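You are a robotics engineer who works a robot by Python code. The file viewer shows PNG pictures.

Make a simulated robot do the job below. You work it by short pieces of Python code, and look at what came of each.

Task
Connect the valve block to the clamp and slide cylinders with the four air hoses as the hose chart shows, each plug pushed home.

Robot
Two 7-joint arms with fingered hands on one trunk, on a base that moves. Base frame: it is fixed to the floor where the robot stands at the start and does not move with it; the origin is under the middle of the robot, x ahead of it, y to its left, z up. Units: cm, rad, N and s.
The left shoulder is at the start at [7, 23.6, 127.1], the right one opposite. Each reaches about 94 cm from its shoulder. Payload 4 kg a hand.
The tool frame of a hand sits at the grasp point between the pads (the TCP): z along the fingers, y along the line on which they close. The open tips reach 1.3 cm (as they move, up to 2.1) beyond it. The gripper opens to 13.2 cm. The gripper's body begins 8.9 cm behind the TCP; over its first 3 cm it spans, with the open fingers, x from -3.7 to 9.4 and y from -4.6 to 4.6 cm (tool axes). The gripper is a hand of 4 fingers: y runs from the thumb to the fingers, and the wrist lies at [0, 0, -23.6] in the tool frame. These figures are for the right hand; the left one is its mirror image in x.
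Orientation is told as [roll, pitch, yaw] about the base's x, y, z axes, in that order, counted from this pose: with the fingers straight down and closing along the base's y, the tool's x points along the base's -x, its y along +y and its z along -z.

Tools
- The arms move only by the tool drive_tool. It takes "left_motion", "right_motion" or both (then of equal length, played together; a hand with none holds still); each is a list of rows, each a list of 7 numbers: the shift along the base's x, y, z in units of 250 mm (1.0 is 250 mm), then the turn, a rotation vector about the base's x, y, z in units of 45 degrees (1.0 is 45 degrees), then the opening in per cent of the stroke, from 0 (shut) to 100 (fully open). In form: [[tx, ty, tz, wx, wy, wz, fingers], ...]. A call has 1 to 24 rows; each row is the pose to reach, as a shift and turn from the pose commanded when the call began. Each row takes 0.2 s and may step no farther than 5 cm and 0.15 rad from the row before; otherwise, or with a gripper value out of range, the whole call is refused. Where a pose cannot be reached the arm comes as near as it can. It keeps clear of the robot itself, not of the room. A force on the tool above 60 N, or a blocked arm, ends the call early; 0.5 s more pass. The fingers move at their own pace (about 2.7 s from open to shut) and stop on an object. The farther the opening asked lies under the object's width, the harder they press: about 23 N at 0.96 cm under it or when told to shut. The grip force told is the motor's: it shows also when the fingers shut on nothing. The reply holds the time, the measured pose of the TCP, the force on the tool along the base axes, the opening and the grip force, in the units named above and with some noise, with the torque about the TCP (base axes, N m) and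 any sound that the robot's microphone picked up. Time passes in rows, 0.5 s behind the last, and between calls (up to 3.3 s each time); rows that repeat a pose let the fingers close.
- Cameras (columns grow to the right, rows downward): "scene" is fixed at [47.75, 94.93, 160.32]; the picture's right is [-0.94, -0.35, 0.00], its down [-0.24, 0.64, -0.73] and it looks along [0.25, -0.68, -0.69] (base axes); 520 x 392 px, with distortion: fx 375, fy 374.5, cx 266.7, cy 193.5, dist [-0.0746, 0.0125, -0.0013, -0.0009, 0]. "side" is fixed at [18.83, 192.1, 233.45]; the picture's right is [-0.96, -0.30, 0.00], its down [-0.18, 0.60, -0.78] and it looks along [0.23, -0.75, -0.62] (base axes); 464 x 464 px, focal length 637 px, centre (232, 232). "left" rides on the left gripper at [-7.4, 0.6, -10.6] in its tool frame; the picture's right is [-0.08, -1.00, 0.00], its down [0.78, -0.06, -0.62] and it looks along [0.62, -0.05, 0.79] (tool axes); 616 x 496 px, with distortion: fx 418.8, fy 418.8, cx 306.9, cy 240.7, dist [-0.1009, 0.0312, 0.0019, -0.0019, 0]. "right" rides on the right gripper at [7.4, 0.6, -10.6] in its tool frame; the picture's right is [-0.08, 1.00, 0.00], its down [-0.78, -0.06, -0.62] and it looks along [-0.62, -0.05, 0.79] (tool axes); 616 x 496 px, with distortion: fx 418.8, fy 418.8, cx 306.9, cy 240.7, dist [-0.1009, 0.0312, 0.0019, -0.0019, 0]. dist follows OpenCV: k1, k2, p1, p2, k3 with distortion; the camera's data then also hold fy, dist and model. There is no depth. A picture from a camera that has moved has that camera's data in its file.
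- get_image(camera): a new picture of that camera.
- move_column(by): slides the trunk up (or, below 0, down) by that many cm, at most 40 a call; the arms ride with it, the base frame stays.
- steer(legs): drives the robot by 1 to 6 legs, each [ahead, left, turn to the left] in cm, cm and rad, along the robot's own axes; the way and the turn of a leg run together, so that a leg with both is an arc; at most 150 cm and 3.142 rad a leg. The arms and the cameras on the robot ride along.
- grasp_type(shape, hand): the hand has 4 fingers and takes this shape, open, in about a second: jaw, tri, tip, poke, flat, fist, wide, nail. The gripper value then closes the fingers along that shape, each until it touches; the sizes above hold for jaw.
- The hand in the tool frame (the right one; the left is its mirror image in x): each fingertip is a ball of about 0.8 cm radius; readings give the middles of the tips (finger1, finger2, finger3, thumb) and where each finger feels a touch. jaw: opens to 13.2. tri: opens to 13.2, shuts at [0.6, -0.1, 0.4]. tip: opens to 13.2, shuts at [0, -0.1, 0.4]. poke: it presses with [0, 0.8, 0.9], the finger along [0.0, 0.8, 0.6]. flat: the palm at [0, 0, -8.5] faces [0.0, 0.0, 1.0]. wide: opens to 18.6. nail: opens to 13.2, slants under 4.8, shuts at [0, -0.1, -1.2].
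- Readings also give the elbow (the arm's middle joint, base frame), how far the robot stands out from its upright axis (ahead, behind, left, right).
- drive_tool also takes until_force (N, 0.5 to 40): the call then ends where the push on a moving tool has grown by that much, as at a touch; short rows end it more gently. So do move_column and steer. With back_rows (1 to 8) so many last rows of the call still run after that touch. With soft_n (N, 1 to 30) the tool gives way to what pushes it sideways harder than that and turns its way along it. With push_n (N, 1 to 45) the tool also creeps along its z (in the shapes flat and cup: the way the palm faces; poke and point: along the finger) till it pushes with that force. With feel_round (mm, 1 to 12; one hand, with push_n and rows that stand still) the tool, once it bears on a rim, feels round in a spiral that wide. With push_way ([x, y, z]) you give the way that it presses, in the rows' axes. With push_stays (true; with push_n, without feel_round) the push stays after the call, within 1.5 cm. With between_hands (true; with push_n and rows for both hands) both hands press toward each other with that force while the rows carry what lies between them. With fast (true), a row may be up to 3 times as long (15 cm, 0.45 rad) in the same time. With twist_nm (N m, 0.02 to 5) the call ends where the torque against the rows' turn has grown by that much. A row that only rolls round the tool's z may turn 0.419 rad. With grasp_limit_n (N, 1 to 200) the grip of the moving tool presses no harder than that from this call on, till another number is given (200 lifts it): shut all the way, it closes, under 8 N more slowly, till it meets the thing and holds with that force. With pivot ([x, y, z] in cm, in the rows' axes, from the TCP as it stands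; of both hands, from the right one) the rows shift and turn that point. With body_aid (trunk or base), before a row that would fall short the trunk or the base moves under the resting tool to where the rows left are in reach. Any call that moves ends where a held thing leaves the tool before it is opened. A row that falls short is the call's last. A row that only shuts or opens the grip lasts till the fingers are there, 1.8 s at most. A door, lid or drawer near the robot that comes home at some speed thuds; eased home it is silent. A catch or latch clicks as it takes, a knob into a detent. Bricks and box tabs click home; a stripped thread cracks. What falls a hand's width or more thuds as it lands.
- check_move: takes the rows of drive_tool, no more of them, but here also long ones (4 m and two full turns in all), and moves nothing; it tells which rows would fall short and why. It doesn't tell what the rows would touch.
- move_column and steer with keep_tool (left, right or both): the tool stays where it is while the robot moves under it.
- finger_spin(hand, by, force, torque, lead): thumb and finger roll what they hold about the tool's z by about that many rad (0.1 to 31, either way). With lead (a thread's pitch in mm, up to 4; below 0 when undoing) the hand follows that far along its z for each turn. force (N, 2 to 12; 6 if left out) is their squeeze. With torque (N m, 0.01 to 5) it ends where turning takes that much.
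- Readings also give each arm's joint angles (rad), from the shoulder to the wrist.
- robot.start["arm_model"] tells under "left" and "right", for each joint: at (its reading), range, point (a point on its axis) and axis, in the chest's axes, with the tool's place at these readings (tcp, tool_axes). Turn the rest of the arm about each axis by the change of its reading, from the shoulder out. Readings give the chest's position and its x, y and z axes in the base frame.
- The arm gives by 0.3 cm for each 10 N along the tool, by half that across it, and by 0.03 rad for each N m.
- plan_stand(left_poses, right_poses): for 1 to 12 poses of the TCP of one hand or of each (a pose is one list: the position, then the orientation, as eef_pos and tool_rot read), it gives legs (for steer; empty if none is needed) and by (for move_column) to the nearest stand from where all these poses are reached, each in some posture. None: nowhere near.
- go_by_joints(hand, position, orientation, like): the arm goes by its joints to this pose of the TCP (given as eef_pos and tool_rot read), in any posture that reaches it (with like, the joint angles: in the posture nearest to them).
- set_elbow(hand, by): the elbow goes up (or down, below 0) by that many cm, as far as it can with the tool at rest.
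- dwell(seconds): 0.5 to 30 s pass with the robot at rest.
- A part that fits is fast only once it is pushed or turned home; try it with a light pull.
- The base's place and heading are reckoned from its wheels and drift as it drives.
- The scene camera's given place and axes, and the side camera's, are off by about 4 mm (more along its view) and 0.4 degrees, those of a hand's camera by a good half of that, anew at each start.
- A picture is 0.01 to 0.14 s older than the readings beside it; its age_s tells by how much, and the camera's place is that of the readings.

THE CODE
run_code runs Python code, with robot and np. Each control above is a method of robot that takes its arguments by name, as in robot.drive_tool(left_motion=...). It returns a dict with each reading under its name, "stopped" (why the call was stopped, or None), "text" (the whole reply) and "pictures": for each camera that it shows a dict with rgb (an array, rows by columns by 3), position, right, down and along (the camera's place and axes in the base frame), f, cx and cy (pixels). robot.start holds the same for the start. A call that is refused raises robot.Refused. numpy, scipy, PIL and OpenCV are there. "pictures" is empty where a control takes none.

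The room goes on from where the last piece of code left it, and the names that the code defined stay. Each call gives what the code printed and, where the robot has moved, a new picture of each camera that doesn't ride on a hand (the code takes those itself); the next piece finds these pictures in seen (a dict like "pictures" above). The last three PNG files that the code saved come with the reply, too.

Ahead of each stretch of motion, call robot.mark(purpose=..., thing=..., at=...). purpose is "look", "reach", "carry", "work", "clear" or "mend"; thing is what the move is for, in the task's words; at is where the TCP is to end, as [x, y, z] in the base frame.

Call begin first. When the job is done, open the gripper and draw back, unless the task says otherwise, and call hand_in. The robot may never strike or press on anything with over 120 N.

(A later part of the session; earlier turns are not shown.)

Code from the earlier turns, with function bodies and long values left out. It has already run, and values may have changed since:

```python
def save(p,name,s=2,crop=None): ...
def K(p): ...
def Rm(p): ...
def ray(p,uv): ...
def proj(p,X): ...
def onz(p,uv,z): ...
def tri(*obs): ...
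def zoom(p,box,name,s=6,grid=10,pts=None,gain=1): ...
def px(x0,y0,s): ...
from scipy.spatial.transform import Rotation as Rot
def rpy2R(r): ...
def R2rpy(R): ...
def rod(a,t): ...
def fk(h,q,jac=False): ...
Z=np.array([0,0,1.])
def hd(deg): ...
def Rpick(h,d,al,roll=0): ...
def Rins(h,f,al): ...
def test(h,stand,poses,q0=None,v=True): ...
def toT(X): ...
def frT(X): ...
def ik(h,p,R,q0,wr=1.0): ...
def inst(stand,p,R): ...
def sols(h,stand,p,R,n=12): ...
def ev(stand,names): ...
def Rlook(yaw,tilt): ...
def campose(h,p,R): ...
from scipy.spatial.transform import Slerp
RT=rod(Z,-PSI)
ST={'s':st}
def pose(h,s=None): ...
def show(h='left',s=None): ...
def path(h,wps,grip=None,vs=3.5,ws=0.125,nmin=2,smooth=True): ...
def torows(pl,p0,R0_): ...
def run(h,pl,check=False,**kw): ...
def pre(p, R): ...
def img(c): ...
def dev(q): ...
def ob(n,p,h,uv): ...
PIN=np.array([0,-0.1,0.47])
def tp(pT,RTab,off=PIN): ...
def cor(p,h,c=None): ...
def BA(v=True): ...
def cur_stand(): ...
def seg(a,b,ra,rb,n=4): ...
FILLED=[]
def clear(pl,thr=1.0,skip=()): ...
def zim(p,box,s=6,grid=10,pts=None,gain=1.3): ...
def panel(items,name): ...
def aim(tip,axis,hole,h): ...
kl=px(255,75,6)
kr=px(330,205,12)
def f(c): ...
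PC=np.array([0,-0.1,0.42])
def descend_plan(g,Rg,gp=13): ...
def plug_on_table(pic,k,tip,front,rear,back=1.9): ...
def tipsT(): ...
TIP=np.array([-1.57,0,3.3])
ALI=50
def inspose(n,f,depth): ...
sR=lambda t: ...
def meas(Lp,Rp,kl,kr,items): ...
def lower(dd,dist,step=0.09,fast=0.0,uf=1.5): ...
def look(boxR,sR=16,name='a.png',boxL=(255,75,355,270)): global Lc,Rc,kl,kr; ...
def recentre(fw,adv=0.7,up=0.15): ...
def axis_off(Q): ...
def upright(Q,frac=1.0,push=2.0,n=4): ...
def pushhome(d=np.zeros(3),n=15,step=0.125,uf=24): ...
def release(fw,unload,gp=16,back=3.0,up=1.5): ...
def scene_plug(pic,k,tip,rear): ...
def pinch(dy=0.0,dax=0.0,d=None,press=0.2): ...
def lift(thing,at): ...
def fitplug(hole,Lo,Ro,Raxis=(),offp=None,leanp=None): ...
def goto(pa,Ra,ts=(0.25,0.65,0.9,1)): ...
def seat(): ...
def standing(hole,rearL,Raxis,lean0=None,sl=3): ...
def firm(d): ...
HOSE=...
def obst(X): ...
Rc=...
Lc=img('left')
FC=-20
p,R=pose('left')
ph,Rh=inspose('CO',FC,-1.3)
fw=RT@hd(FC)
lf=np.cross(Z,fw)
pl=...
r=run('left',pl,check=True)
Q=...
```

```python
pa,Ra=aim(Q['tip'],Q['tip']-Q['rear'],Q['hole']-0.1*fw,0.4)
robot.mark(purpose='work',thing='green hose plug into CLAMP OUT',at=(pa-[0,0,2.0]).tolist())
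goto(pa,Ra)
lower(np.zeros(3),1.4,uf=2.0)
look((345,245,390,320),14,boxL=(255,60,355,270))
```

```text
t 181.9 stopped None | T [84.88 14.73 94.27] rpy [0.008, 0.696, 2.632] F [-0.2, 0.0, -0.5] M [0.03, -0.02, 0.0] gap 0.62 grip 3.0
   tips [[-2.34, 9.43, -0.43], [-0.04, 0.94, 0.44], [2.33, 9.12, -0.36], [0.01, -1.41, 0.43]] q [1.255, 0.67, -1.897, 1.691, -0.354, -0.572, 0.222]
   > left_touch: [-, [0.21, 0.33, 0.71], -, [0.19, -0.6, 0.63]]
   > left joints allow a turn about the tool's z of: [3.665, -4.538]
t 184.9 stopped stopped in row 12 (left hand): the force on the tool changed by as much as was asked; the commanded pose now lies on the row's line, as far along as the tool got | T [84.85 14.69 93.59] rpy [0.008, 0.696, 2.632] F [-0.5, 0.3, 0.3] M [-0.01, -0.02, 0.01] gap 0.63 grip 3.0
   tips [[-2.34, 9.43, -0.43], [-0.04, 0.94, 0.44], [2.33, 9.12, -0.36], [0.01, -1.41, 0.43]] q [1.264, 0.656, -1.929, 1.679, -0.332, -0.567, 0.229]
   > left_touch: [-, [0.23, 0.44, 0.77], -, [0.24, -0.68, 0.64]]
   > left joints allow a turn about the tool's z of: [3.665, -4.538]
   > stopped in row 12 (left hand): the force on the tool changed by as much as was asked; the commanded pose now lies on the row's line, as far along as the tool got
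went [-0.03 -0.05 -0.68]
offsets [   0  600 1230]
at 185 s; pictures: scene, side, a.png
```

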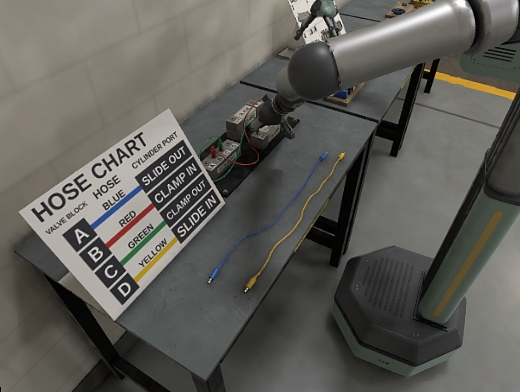

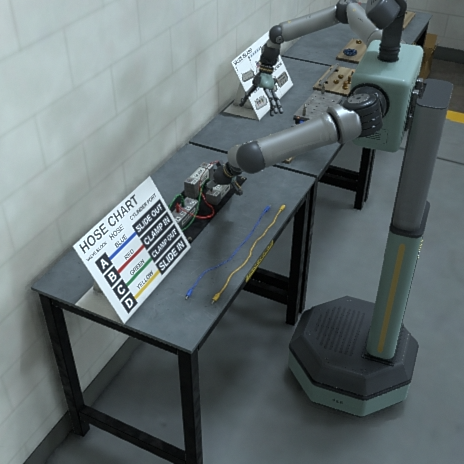

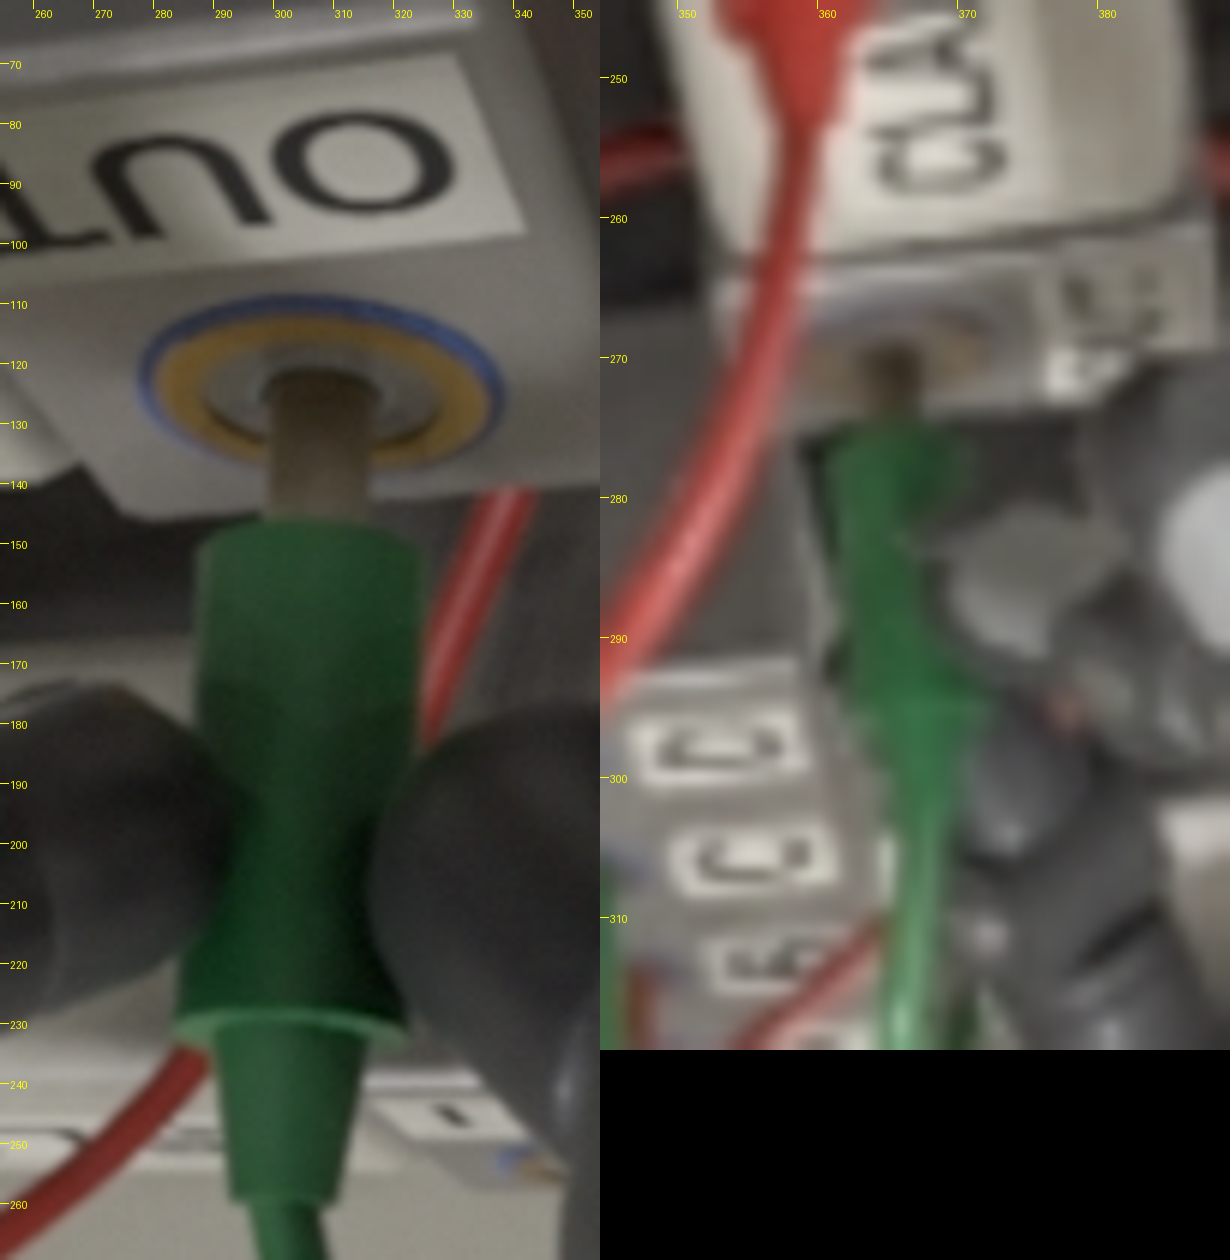

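```python
seat()
recentre(fw,0.75,0.25)
look((345,245,390,320),14,boxL=(255,60,355,270))
```

```text
t 186.1 stopped stopped in row 4 (left hand): the force on the tool changed by as much as was asked; the commanded pose now lies on the row's line, as far along as the tool got | T [84.91 14.58 93.49] rpy [0.007, 0.693, 2.631] F [0.1, -0.4, 0.4] M [0.0, 0.02, 0.0] gap 0.63 grip 2.8
   tips [[-2.34, 9.43, -0.43], [-0.04, 0.94, 0.44], [2.33, 9.12, -0.36], [0.01, -1.41, 0.43]] q [1.262, 0.656, -1.927, 1.674, -0.332, -0.565, 0.227]
   > left_touch: [-, [0.16, 0.44, 0.72], -, [0.19, -0.67, 0.64]]
   > left joints allow a turn about the tool's z of: [3.665, -4.538]
   > stopped in row 4 (left hand): the force on the tool changed by as much as was asked; the commanded pose now lies on the row's line, as far along as the tool got
t 188.2 stopped None | T [85.47 14.4  93.88] rpy [0.007, 0.694, 2.631] F [-0.4, 0.2, -0.2] M [-0.02, 0.01, -0.01] gap 1.31 grip 0.1
   tips [[-2.3, 9.83, -0.85], [0.01, 1.51, 0.59], [2.28, 10.03, -0.96], [-0.01, -1.69, 0.41]] q [1.265, 0.646, -1.918, 1.662, -0.346, -0.559, 0.234]
   > left joints allow a turn about the tool's z of: [3.665, -4.538]
offsets [   0  600 1230]
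at 188 s; pictures: scene, side, a.png
```

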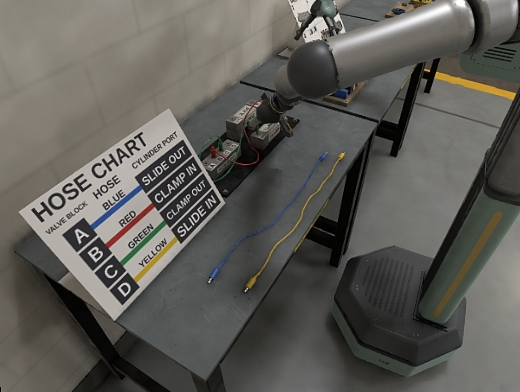

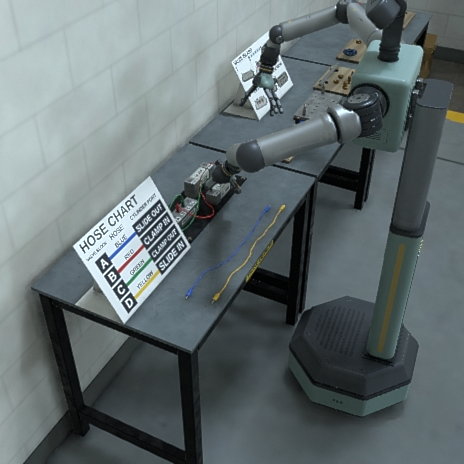

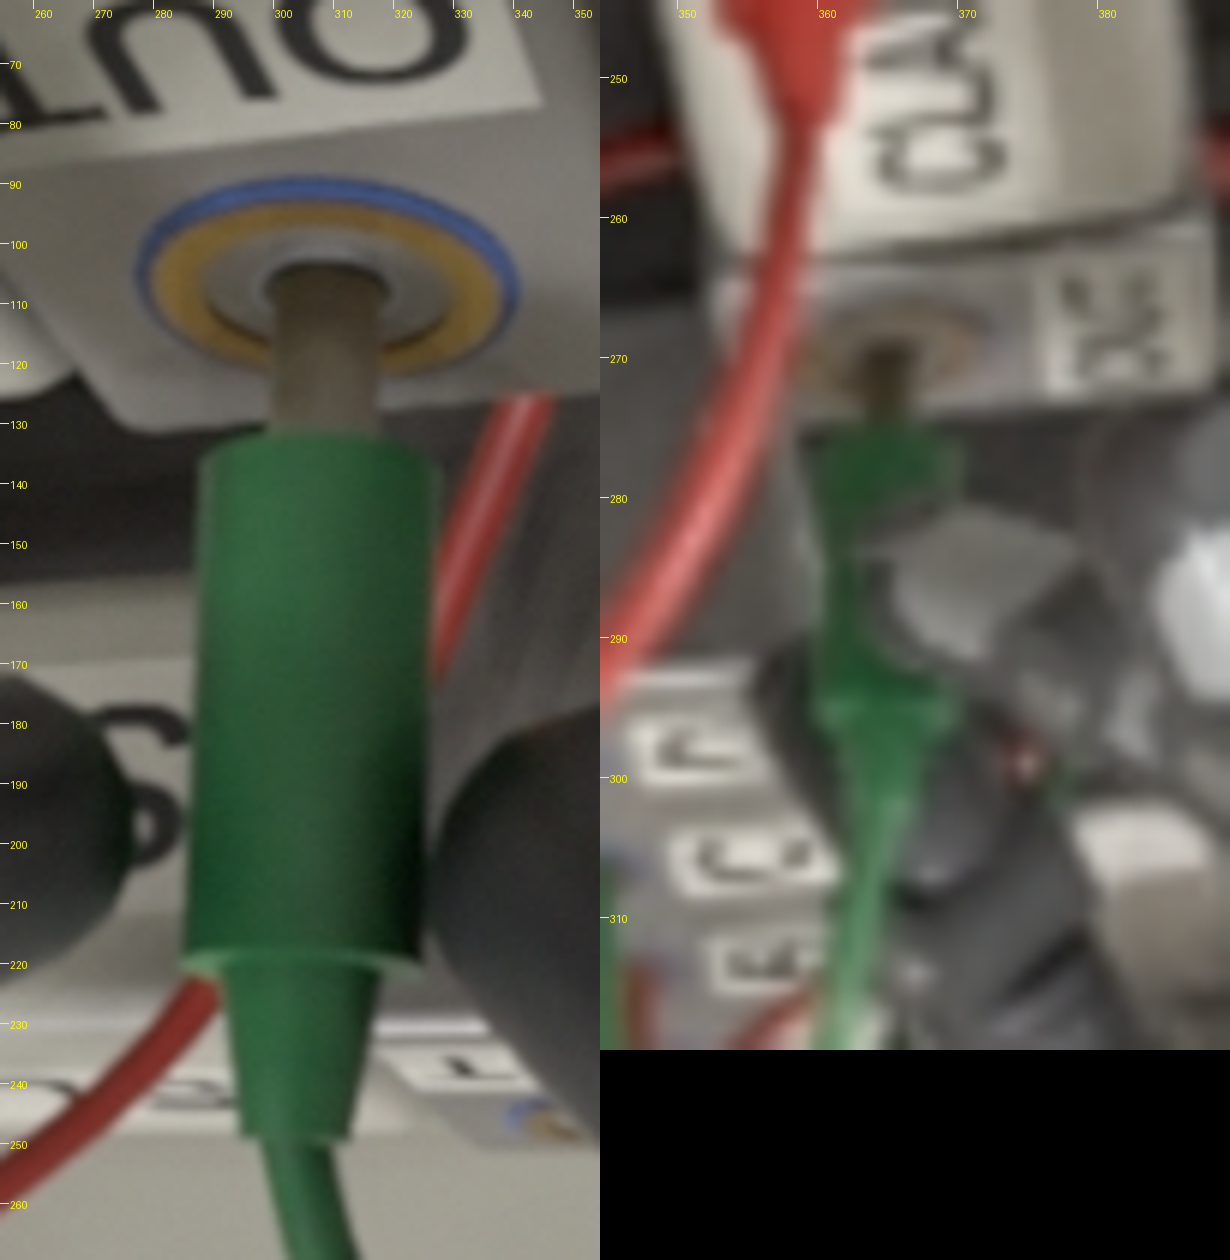

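```python
Q=meas(Lc,Rc,kl,kr,[('hole',(328,292),(887,360)),('rear',(302,968),(886,714)),('cone',(296,1138),(878,850))])
off,back=axis_off(Q)
Q2=standing([(328,292),(887,360)],(302,968),[(887,450),(886,714)]);axis_off(Q2)
```

```text
hole [85.67 14.38 90.28] tool [-2.15 -0.06  2.89] [array([-0.4, -1. ]), array([-0.1,  0.2])]
rear [86.03 14.31 93.95] tool [ 0.48 -0.1   0.3 ] [array([-0.8, -2. ]), array([-0.1,  0.5])]
cone [86.18 14.37 95.04] tool [ 1.25 -0.21 -0.46] [array([1.6, 4.6]), array([ 0.2, -1.1])]
lean [ 5.68 -1.03] to axis [ 0.23  0.07 -0.02] fwd 0.19 pinch height 3.21
hole [85.67 14.38 90.28] [array([-0.4, -1. ]), array([-0.1,  0.2])] len 3.72 fwd lean 5.6 res [ 0. -0. -0.  0.]
lean [ 5.67 -0.84] to axis [ 0.23  0.08 -0.02] fwd 0.19 pinch height 3.21
at 188 s; pictures: none, as the robot has not moved
```

```python
firm(np.r_[off[:2],0])
pushhome(-0.3*fw,n=16,step=0.145,uf=25)
look((345,245,390,320),14,boxL=(255,60,355,270))
```

```text
t 190.2 stopped None | T [85.65 14.46 93.76] rpy [0.01, 0.695, 2.632] F [-1.0, -0.6, -0.4] M [-0.02, 0.02, 0.0] gap 0.88 grip 20.5
   tips [[-2.34, 8.68, -0.08], [0.0, 1.08, 0.48], [2.33, 8.47, 0.11], [0.03, -1.34, 0.3]] q [1.267, 0.644, -1.916, 1.656, -0.347, -0.553, 0.232]
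   > left_mean force: [0.08, -0.19, -0.07]
   > left_touch: [-, [0.01, 0.56, 0.44], -, [0.0, -0.6, 0.34]]
   > right_mean force: [-0.14, 0.22, -0.08]
   > left joints allow a turn about the tool's z of: [3.665, -4.538]
t 193.9 stopped stopped in row 16 (left hand): the force on the tool changed by as much as was asked; the commanded pose now lies on the row's line, as far along as the tool got | T [85.72 14.59 93.13] rpy [0.014, 0.713, 2.637] F [-4.0, 0.5, 4.7] M [-0.03, 0.02, -0.04] gap 0.99 grip 20.1
   tips [[-2.22, 7.74, 0.4], [0.1, 1.23, 0.48], [2.31, 8.57, 0.12], [0.02, -1.24, 0.16]] q [1.241, 0.642, -1.915, 1.637, -0.302, -0.55, 0.201]
   > left_touch: [-, [-0.02, 0.68, 0.4], -, [0.02, -0.61, 0.31]]
   > left joints allow a turn about the tool's z of: [3.665, -4.712]
   > stopped in row 16 (left hand): the force on the tool changed by as much as was asked; the commanded pose now lies on the row's line, as far along as the tool got
went [ 0.07  0.12 -0.63]
offsets [   0  600 1230]
at 194 s; pictures: scene, side, a.png
```

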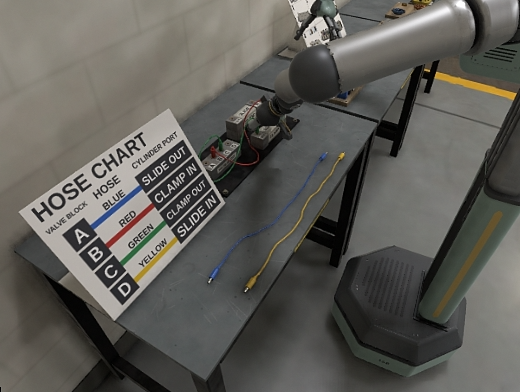

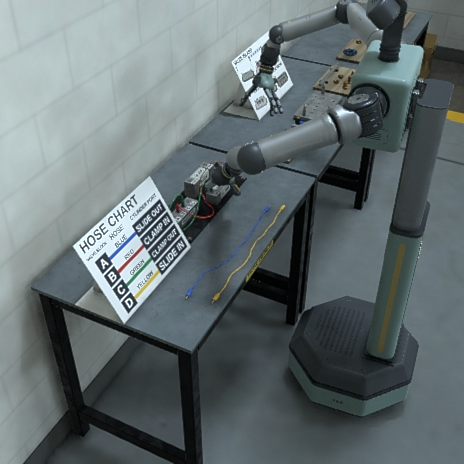

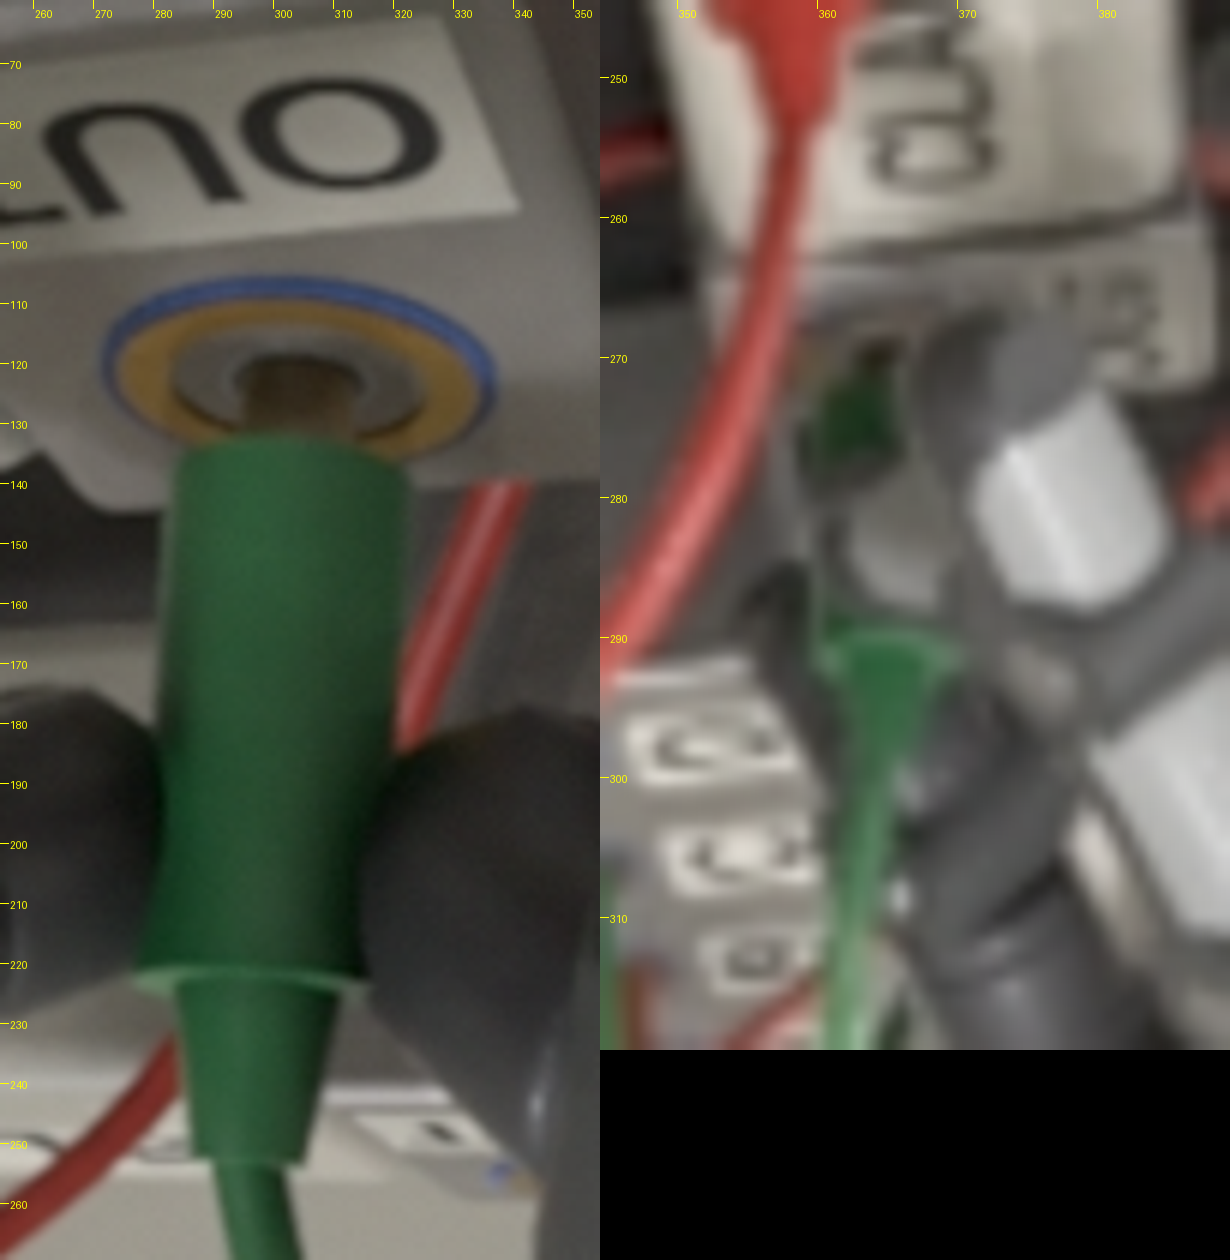

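```python
tipsT()
print(ST['s']['text'])
zim(Rc,(270,170,470,370),5).save('a.png')
zim(Lc,(0,0,616,496),2,grid=50).save('b.png')
zim(seen['scene'],(190,70,330,190),7).save('c.png')
p,R=pose('left');clear([(p,R,0),(p-[0,0,0.7],R,0)],1.5)
```

```text
[[81.74, 7.78, 91.46], [85.66, 13.3, 92.85], [84.52, 5.92, 94.64], [86.25, 15.71, 93.01]]
time_s: 193.9
left_eef_pos: [86.95, 0.24, 93.13]
left_tool_rot: [0.014, 0.713, 2.637]
left_ft_force: [-4.0, 0.5, 4.7]
left_wrist_torque: [-0.03, 0.02, -0.04]
left_finger_gap: 0.99
left_gripper_force: 20.1
left_shape: tip
left_fingertips: [[-2.22, 7.74, 0.4], [0.1, 1.23, 0.48], [2.31, 8.57, 0.12], [0.02, -1.24, 0.16]]
left_touch: [-, [-0.02, 0.68, 0.4], -, [0.02, -0.61, 0.31]]
left_joint angles: [1.241, 0.642, -1.915, 1.637, -0.302, -0.55, 0.201]
left_elbow: [60.5, 34.59, 131.22]
right_eef_pos: [80.21, -40.49, 107.04]
right_tool_rot: [0.002, -0.406, 1.278]
right_ft_force: [0.5, 0.2, -0.1]
right_wrist_torque: [0.02, 0.02, -0.02]
right_finger_gap: 13.19
right_gripper_force: 0.0
right_shape: tip
right_fingertips: [[2.32, 10.16, -1.25], [-0.01, 7.4, 0.45], [-2.29, 10.16, -1.26], [-0.03, -7.56, 0.37]]
right_joint angles: [1.836, 0.929, -2.183, 1.487, -0.873, 0.468, -0.696]
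right_elbow: [49.21, -56.63, 146.13]
left joints allow a turn about the tool's z of: [3.665, -4.712]
trunk travel left (down, up): [-89.7, 4.3]
robot x, y, heading: [23.23, -4.7, -0.072]
stands out: [68.3, 28.8, 49.9, 57.9]
chest position: [23.46, -4.96, 141.78]
chest axes: [[0.9976, -0.0688, -0.0025], [0.0688, 0.9976, 0.0007], [0.0025, -0.0009, 1.0]]
stopped in row 16 (left hand): the force on the tool changed by as much as was asked; the commanded pose now lies on the row's line, as far along as the tool got
clearance< 1.5 {('finger', 'clamp'): (1.06, 1), ('thumb', 'clamp'): (1.01, 1), ('idleC', 'clamp'): (1.07, 1)}
at 194 s; pictures: a.png, b.png, c.png
```

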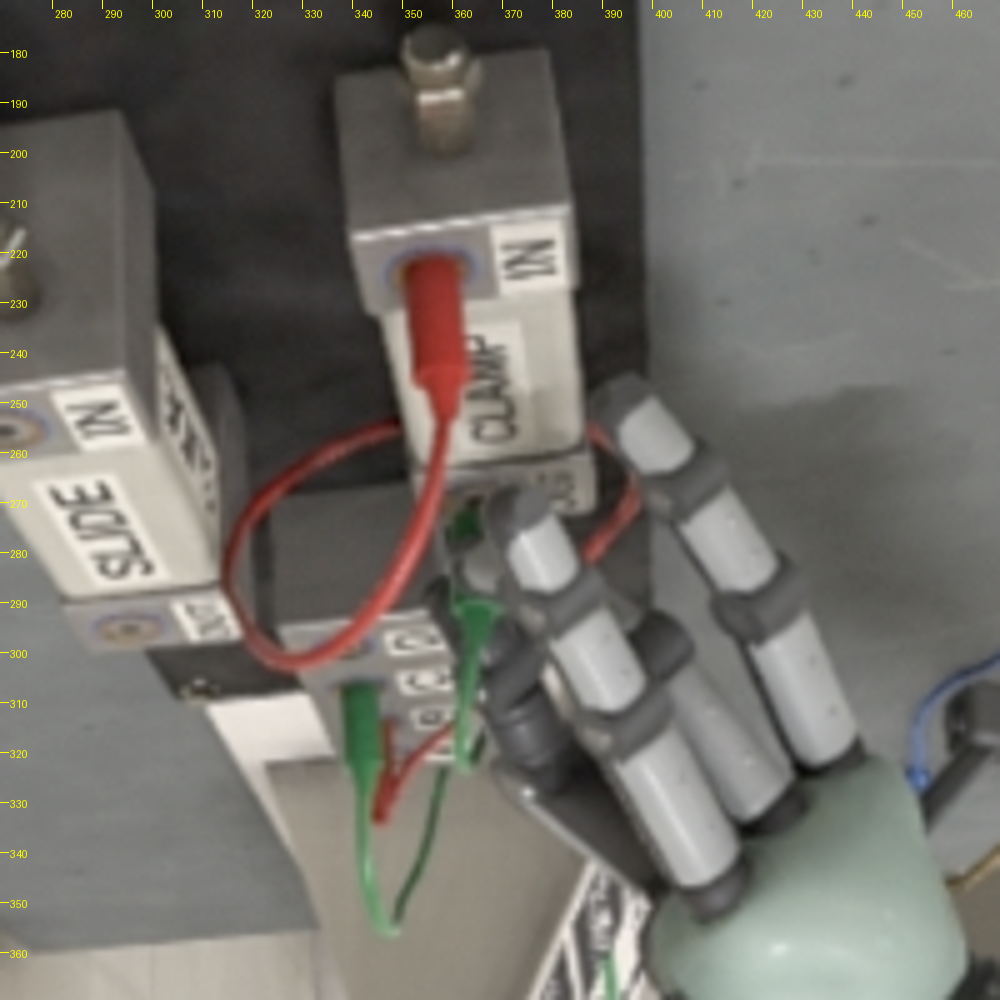

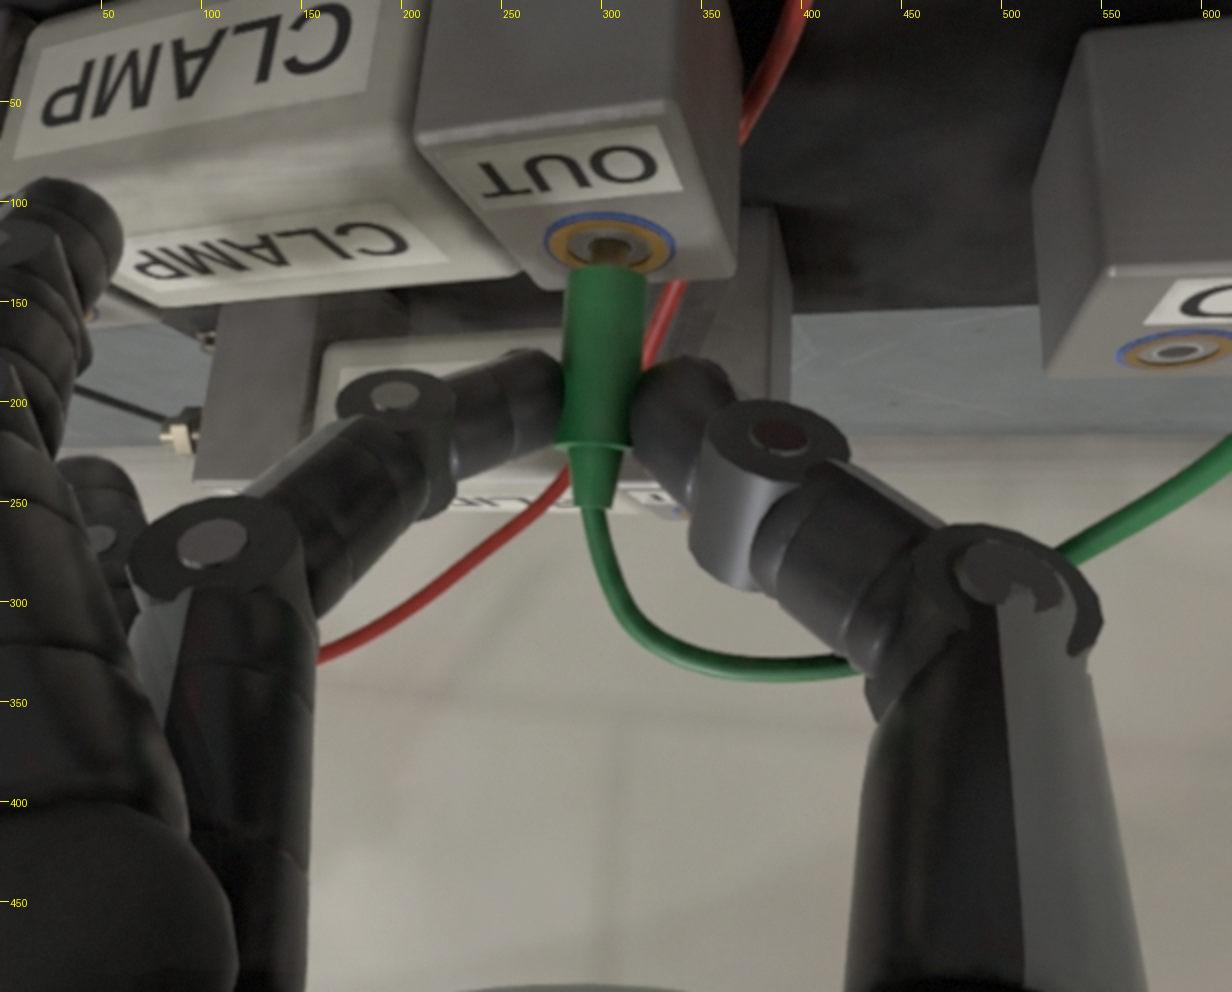

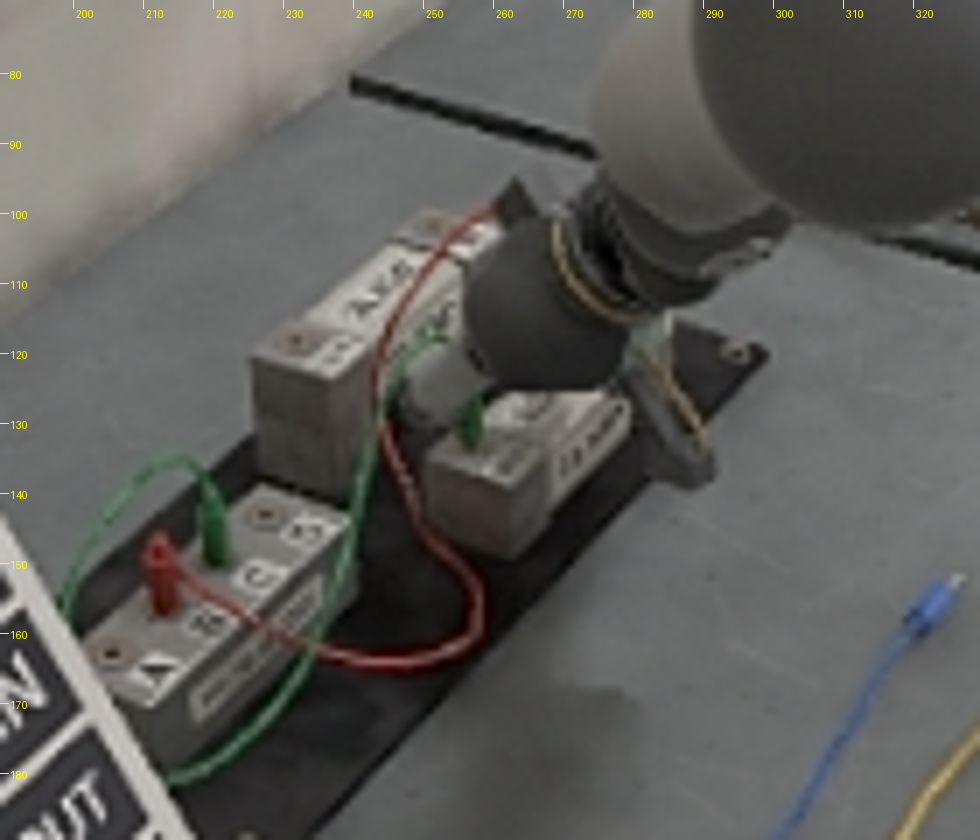

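```python
Q=meas(Lc,Rc,kl,kr,[('hole',(298,380),(887,360)),('rear',(251,982),(886,655)),('cone',(260,1162),(876,790))])
off,back=axis_off(Q)
print(fw,np.array(ST['s']['left_ft_force'])@fw,np.array(ST['s']['left_ft_force'])@lf)
```

```text
hole [85.55 14.44 90.34] tool [-1.9   0.17  2.04] [array([-1.1, -2.3]), array([-0.2,  0.5])]
rear [85.84 14.3  93.44] tool [ 0.36  0.23 -0.1 ] [array([-1. , -2.5]), array([-0.1,  0.6])]
cone [86.   14.44 94.51] tool [ 1.14  0.05 -0.84] [array([1.4, 4. ]), array([ 0.1, -0.9])]
lean [ 5.24 -2.45] to axis [-0.23 -0.09  0.02] fwd -0.19 pinch height 2.41
[ 0.87 -0.49  0.  ] -3.7276345638113324 -1.5345163924439187
at 194 s; pictures: none, as the robot has not moved
```

```python
pl=upright(Q,0.8,n=2)
p1,R1,_=pl[-1]
pl+=[(p1-0.3*fw*min(1,i/6)-[0,0,0.14*i],R1,0) for i in range(1,15)]
p=pose('left')[0]
run('left',pl,until_force=25);show();print('went',toT(pose('left')[0]-p))
look((345,245,390,320),14,boxL=(255,60,355,270))
```

```text
t 197.3 stopped None | T [85.49 14.61 92.3 ] rpy [0.03, 0.809, 2.653] F [-2.8, 1.2, 26.2] M [-0.04, -0.02, -0.01] gap 1.02 grip 19.7
   tips [[-2.22, 7.74, 0.4], [0.11, 1.2, 0.33], [2.31, 8.55, -0.01], [0.02, -1.24, 0.16]] q [1.18, 0.665, -1.951, 1.632, -0.084, -0.562, 0.084]
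   > left_touch: [-, [0.02, 0.75, 0.42], -, [0.0, -0.54, 0.18]]
   > left joints allow a turn about the tool's z of: [3.491, -4.712]
   > heard: snap
went [-0.23  0.02 -0.83]
offsets [   0  600 1230]
at 197 s; pictures: scene, side, a.png
```

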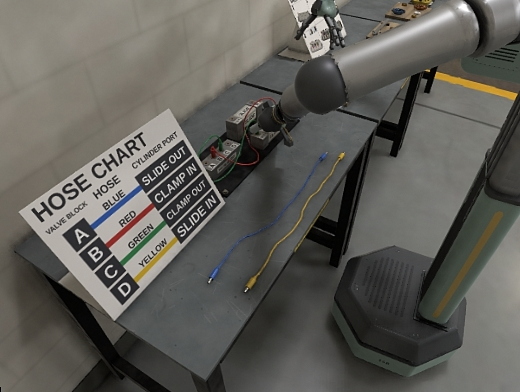

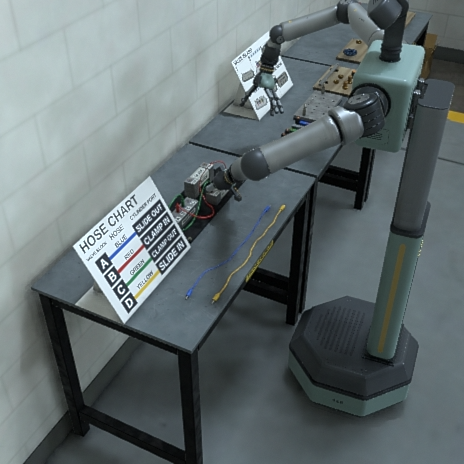

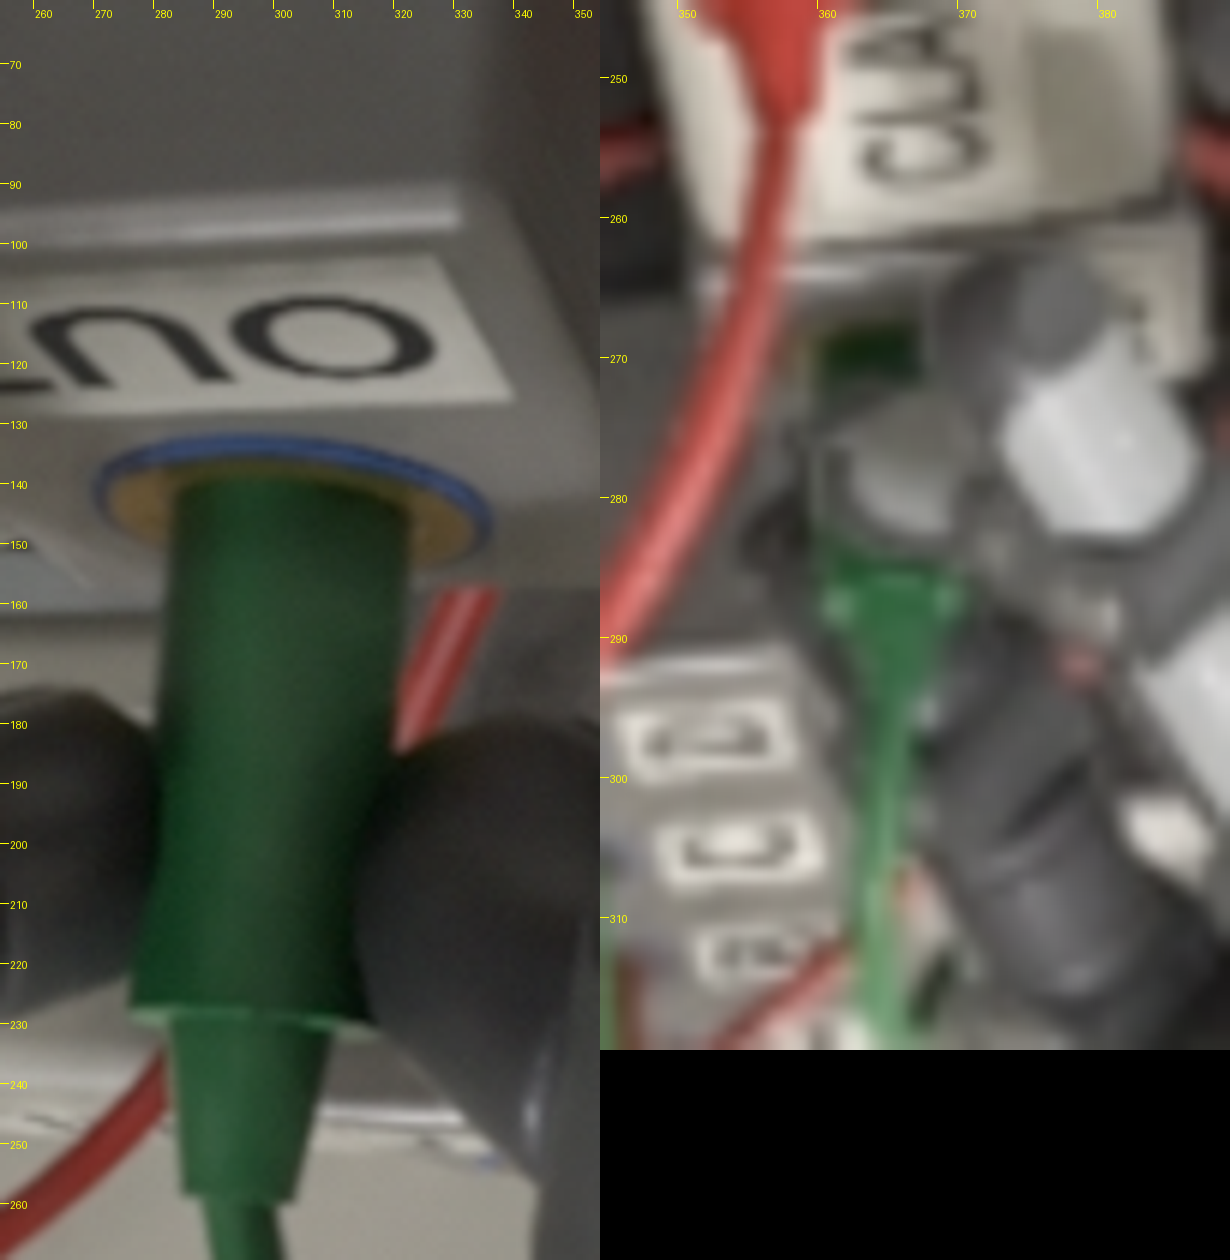

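```python
release(fw,1.25,back=2.5,up=2.5)
FILLED.append('CO')
S=img('scene');zim(S,(195,190,335,320),7).save('a.png')
Rc=img('right');zim(Rc,(250,190,450,390),5).save('b.png')
print(HOSE)
```

```text
t 201.0 stopped None | T [83.02 15.71 94.53] rpy [0.025, 0.791, 2.646] F [0.4, 0.0, 0.0] M [0.02, -0.02, -0.01] gap 2.06 grip 0.0
   tips [[-2.26, 9.97, -0.84], [-0.06, 1.84, 0.51], [2.34, 10.28, -1.22], [0.01, -1.95, 0.31]] q [1.225, 0.754, -1.96, 1.784, -0.131, -0.616, 0.099]
   > left joints allow a turn about the tool's z of: [3.491, -4.538]
{'redhose': array([[85.7,  2. , 94. ],
       [86.3,  3. , 97.5],
       [88. ,  6. , 98.5],
       [90.5, 11. , 96. ],
       [91.5, 15. , 92. ],
       [91. , 18. , 88. ],
       [87. , 20. , 86. ],
       [81. , 21. , 86.5],
       [84. , 26. , 88. ],
       [88.5, 29.5, 91. ],
       [90.6, 31.6, 94. ]]), 'greenhose': array([[90.7, 28. , 94. ],
       [90.5, 29. , 97.5],
       [89.3, 32.5, 98. ],
       [87.5, 36. , 94. ],
       [85. , 38. , 88. ],
       [82. , 35. , 86. ]])}
at 201 s; pictures: scene, side, a.png, b.png
```

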